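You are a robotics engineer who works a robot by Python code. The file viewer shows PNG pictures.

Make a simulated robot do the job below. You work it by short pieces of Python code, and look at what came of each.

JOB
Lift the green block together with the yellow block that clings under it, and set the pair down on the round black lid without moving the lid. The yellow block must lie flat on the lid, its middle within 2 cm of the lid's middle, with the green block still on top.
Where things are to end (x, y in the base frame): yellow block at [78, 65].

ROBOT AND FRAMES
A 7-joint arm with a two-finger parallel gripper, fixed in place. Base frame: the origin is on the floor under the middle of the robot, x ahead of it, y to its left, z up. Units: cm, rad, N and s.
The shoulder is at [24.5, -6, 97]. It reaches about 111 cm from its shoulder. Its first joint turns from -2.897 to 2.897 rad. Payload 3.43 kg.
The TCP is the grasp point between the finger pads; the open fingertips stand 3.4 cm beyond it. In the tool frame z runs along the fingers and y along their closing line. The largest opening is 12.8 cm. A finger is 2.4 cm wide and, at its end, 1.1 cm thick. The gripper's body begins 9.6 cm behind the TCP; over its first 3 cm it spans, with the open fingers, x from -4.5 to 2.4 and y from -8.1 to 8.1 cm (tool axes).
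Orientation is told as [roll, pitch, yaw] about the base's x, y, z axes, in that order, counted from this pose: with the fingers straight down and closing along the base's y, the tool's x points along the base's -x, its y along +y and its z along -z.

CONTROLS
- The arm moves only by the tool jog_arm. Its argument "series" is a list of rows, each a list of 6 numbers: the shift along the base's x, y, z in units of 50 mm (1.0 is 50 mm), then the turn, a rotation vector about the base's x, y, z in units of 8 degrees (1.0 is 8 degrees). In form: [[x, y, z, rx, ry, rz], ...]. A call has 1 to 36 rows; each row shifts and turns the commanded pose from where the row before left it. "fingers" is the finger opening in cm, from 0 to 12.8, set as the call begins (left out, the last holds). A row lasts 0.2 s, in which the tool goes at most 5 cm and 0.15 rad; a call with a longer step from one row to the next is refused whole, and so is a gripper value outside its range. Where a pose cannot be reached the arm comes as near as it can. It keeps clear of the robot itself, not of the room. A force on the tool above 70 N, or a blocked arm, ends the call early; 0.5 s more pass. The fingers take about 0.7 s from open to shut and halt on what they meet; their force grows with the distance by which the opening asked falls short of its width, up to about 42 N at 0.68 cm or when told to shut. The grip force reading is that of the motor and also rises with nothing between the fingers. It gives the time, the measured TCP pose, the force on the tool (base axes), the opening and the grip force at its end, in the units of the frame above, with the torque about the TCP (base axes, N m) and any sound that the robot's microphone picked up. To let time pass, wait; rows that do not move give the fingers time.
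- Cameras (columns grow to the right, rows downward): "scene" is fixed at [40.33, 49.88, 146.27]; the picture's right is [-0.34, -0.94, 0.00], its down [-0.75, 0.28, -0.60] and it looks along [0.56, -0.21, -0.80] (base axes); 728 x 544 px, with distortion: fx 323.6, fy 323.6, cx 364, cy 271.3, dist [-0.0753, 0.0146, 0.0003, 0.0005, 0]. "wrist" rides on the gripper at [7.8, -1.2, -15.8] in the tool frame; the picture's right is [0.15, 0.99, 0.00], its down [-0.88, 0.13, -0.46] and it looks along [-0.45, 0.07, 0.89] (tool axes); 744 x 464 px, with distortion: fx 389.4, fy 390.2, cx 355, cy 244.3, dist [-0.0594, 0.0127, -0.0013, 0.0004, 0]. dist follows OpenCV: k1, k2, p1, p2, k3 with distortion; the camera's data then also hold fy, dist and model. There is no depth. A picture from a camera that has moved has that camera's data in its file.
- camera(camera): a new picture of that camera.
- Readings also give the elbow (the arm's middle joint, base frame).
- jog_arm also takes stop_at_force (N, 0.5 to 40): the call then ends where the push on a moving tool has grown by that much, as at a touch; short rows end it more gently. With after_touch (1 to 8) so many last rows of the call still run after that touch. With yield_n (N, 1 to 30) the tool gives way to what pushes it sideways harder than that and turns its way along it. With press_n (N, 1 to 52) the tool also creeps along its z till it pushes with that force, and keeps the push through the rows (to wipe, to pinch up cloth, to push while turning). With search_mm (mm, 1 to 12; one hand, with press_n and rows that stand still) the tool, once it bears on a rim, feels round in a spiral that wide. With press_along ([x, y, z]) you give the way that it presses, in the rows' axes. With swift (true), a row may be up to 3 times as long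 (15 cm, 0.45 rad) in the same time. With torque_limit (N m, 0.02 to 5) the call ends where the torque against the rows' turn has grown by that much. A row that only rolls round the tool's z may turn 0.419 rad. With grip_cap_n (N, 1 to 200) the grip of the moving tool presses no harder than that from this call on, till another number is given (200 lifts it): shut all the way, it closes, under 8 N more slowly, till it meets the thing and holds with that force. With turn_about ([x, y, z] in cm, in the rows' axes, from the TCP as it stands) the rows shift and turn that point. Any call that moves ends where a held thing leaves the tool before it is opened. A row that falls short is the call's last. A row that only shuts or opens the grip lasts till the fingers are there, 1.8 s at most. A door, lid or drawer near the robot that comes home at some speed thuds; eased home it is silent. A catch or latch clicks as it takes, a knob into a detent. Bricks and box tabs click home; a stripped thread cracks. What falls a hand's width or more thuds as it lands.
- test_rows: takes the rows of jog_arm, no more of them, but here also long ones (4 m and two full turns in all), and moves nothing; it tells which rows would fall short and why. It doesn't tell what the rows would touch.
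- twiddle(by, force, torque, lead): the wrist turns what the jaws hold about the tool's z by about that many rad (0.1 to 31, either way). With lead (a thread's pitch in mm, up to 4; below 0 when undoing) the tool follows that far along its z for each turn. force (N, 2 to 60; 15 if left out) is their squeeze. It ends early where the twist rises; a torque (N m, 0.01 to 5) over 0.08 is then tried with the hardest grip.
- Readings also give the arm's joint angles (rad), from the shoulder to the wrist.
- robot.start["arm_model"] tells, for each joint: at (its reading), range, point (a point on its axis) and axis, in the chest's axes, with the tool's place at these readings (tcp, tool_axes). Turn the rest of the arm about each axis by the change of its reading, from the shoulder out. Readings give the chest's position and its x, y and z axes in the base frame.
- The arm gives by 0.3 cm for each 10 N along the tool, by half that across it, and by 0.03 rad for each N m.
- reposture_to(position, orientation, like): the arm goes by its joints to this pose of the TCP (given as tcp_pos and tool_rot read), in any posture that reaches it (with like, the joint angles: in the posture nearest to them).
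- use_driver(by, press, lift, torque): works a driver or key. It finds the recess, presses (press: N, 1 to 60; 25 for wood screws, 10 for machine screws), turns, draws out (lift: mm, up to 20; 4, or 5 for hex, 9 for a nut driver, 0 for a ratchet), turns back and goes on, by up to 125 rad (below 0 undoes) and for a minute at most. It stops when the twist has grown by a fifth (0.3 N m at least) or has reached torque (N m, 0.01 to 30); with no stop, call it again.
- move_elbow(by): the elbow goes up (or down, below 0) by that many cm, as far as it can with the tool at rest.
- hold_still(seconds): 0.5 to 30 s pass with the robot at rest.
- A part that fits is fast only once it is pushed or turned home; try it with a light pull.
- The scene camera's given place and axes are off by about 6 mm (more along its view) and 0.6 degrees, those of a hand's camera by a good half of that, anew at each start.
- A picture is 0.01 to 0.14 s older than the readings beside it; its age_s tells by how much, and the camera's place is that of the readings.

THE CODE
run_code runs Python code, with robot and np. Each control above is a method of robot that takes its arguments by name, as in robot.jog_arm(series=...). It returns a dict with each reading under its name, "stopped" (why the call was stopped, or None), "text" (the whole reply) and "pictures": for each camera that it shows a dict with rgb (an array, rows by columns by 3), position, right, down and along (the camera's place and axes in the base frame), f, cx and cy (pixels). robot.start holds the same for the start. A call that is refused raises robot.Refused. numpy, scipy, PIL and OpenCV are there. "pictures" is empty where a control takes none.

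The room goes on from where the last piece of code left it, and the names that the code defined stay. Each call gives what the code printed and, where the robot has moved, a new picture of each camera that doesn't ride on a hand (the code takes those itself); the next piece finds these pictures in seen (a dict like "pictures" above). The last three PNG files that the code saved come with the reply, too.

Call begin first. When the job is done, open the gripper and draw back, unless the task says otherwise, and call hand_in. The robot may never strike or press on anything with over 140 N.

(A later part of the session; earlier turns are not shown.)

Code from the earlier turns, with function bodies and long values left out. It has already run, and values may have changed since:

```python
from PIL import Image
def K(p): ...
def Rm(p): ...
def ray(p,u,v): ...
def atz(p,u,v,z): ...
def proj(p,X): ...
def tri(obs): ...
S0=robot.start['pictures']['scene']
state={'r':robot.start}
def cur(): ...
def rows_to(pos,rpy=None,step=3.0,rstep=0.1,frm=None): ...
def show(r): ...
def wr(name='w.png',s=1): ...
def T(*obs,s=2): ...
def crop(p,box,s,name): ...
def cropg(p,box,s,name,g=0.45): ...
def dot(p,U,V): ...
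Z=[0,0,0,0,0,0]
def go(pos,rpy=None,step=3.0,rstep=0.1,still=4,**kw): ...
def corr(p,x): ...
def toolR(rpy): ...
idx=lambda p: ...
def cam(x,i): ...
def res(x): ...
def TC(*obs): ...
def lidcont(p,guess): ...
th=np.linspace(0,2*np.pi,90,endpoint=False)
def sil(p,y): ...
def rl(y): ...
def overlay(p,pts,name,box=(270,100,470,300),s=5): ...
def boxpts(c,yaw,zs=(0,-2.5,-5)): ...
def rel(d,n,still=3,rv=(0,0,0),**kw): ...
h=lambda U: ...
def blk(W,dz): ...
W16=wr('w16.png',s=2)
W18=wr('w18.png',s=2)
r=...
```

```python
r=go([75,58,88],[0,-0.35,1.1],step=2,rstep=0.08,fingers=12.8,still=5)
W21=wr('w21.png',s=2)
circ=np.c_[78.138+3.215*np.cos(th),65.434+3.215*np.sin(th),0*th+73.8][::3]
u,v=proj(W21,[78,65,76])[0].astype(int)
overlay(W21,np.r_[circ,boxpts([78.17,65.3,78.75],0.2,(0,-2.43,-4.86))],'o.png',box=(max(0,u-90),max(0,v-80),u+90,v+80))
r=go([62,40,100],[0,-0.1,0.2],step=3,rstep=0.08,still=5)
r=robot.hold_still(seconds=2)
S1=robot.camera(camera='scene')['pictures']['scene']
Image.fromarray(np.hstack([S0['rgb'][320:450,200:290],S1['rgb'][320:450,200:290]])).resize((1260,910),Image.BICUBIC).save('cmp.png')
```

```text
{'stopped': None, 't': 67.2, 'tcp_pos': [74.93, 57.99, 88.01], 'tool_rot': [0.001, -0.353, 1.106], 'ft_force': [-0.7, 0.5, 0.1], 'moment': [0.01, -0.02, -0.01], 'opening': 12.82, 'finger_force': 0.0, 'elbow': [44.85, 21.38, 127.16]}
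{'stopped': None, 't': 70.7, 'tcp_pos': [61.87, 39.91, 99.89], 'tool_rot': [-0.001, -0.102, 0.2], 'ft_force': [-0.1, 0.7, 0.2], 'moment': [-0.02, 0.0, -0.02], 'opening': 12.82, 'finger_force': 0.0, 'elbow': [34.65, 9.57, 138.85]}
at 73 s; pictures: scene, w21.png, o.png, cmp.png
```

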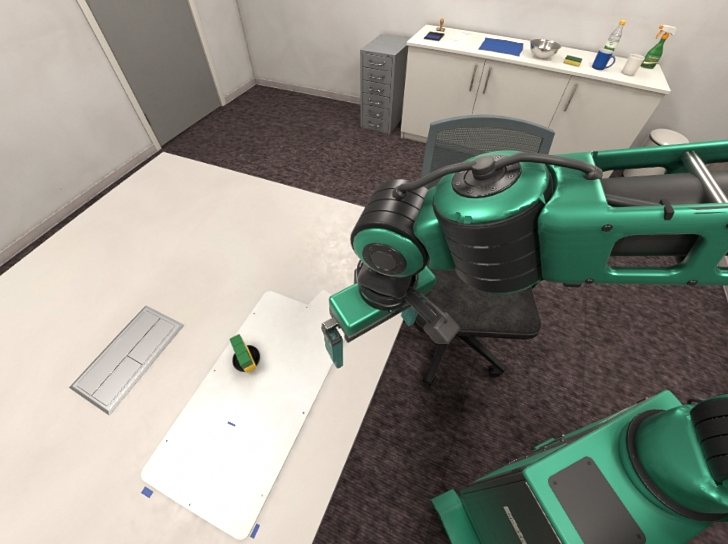

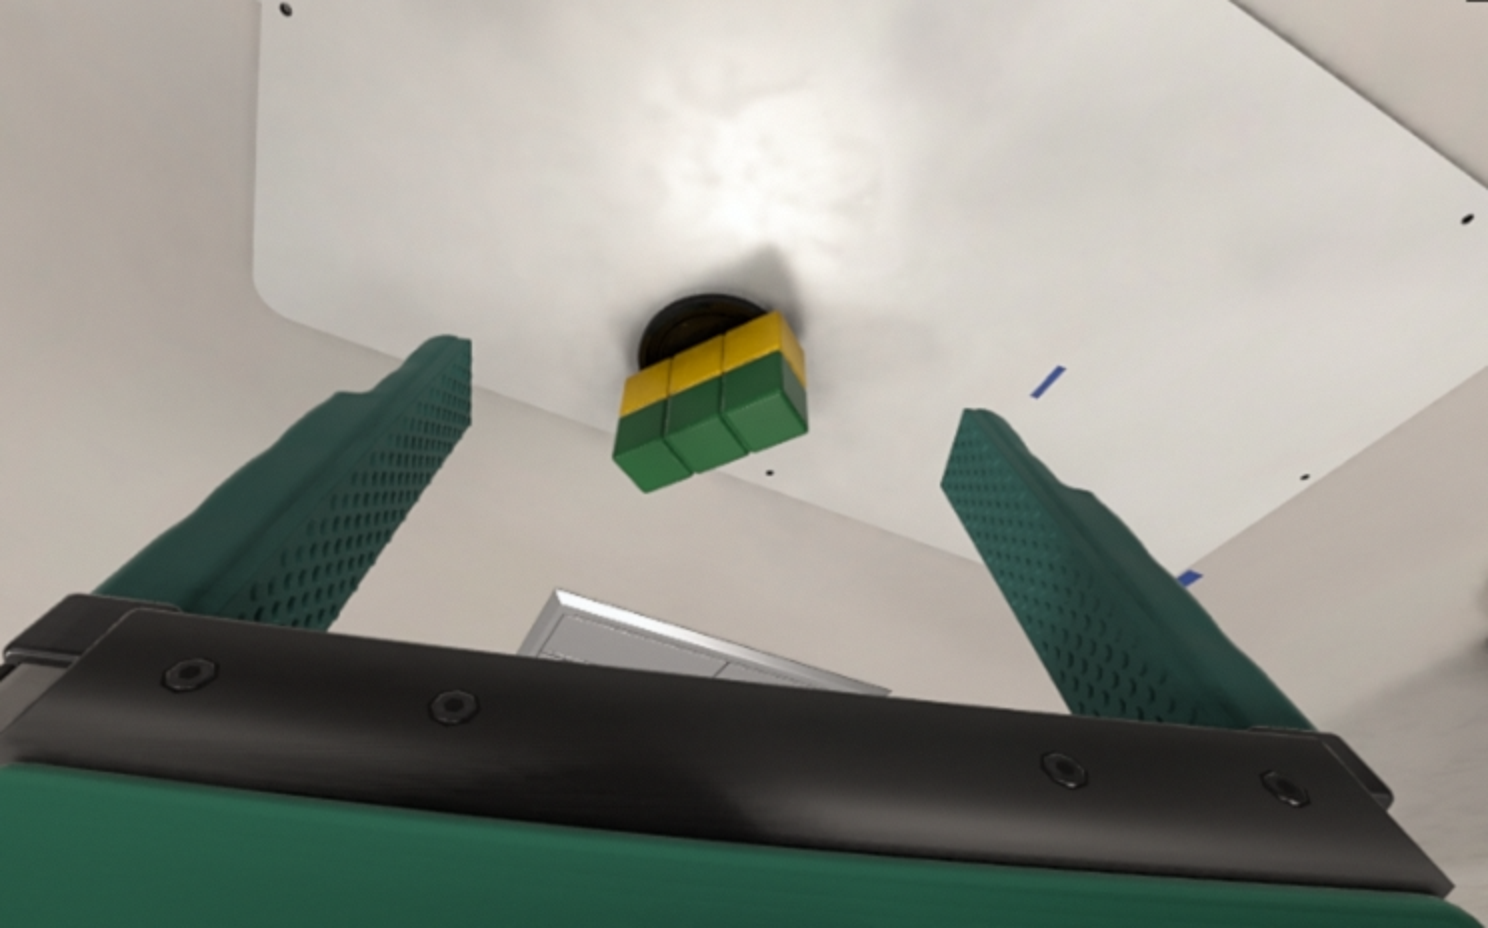

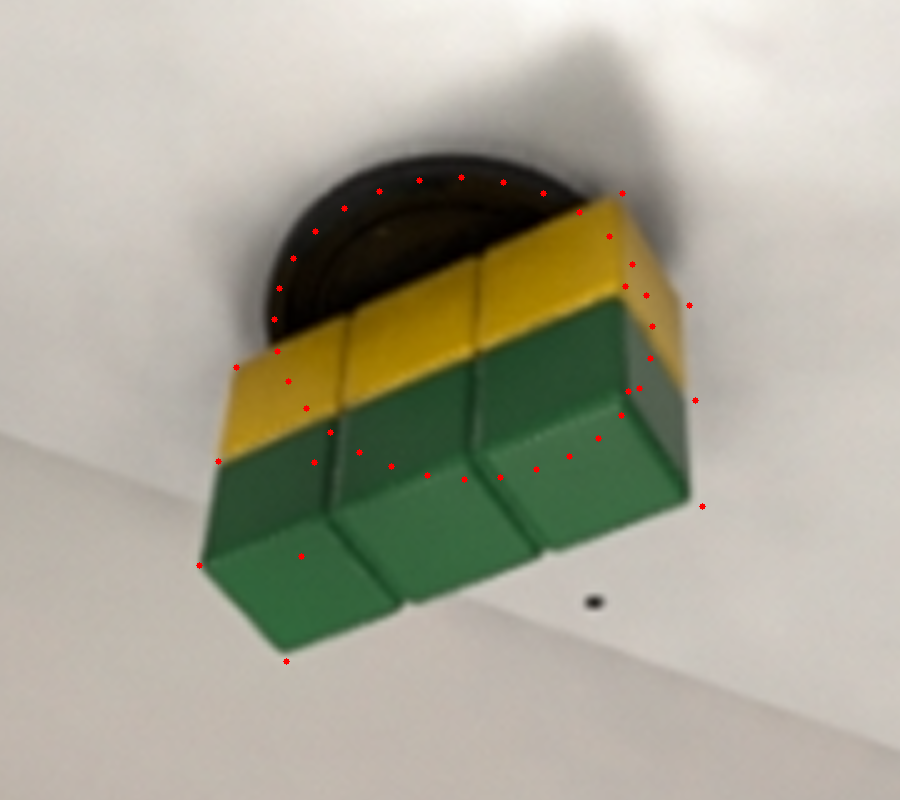

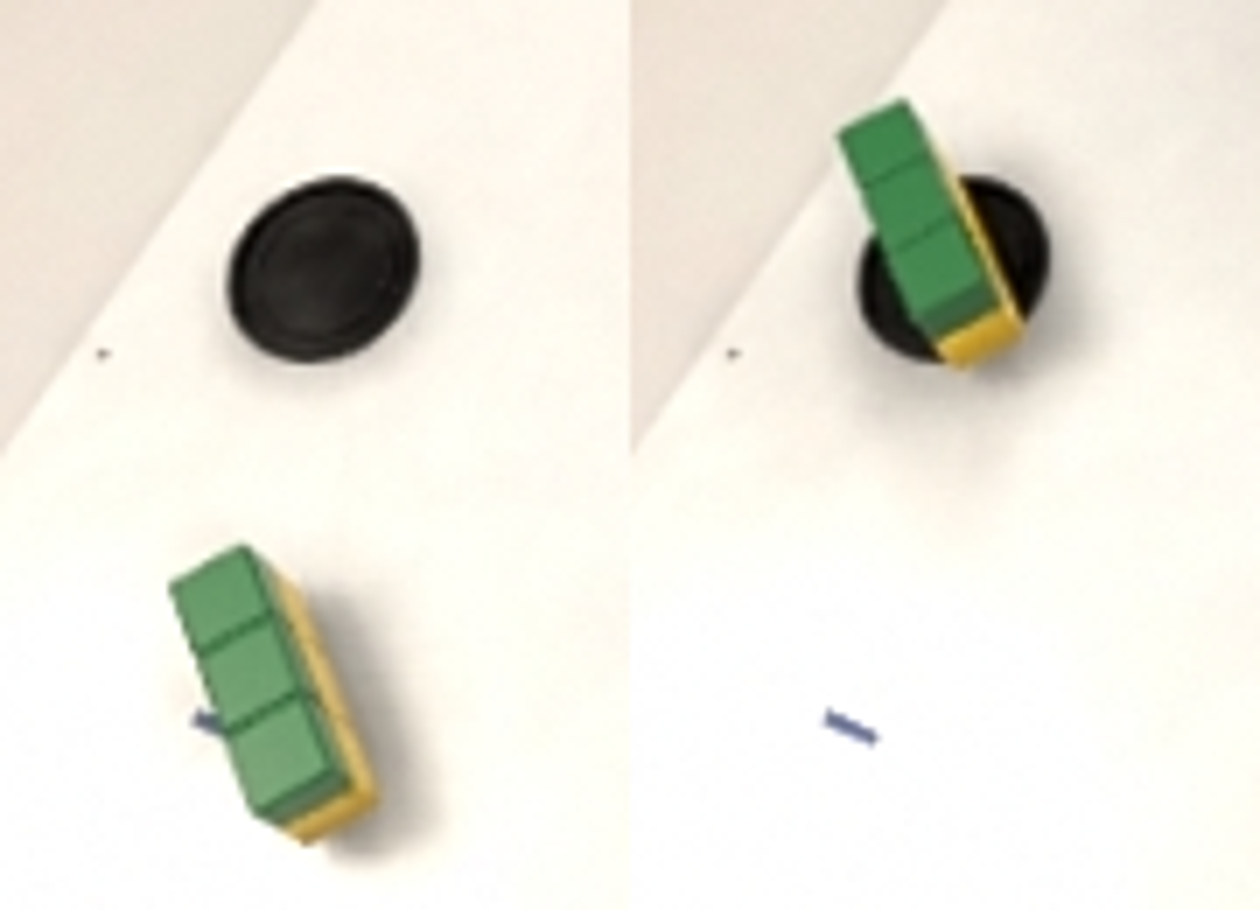

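Request:
hand_in()

```text
Handed in.
```

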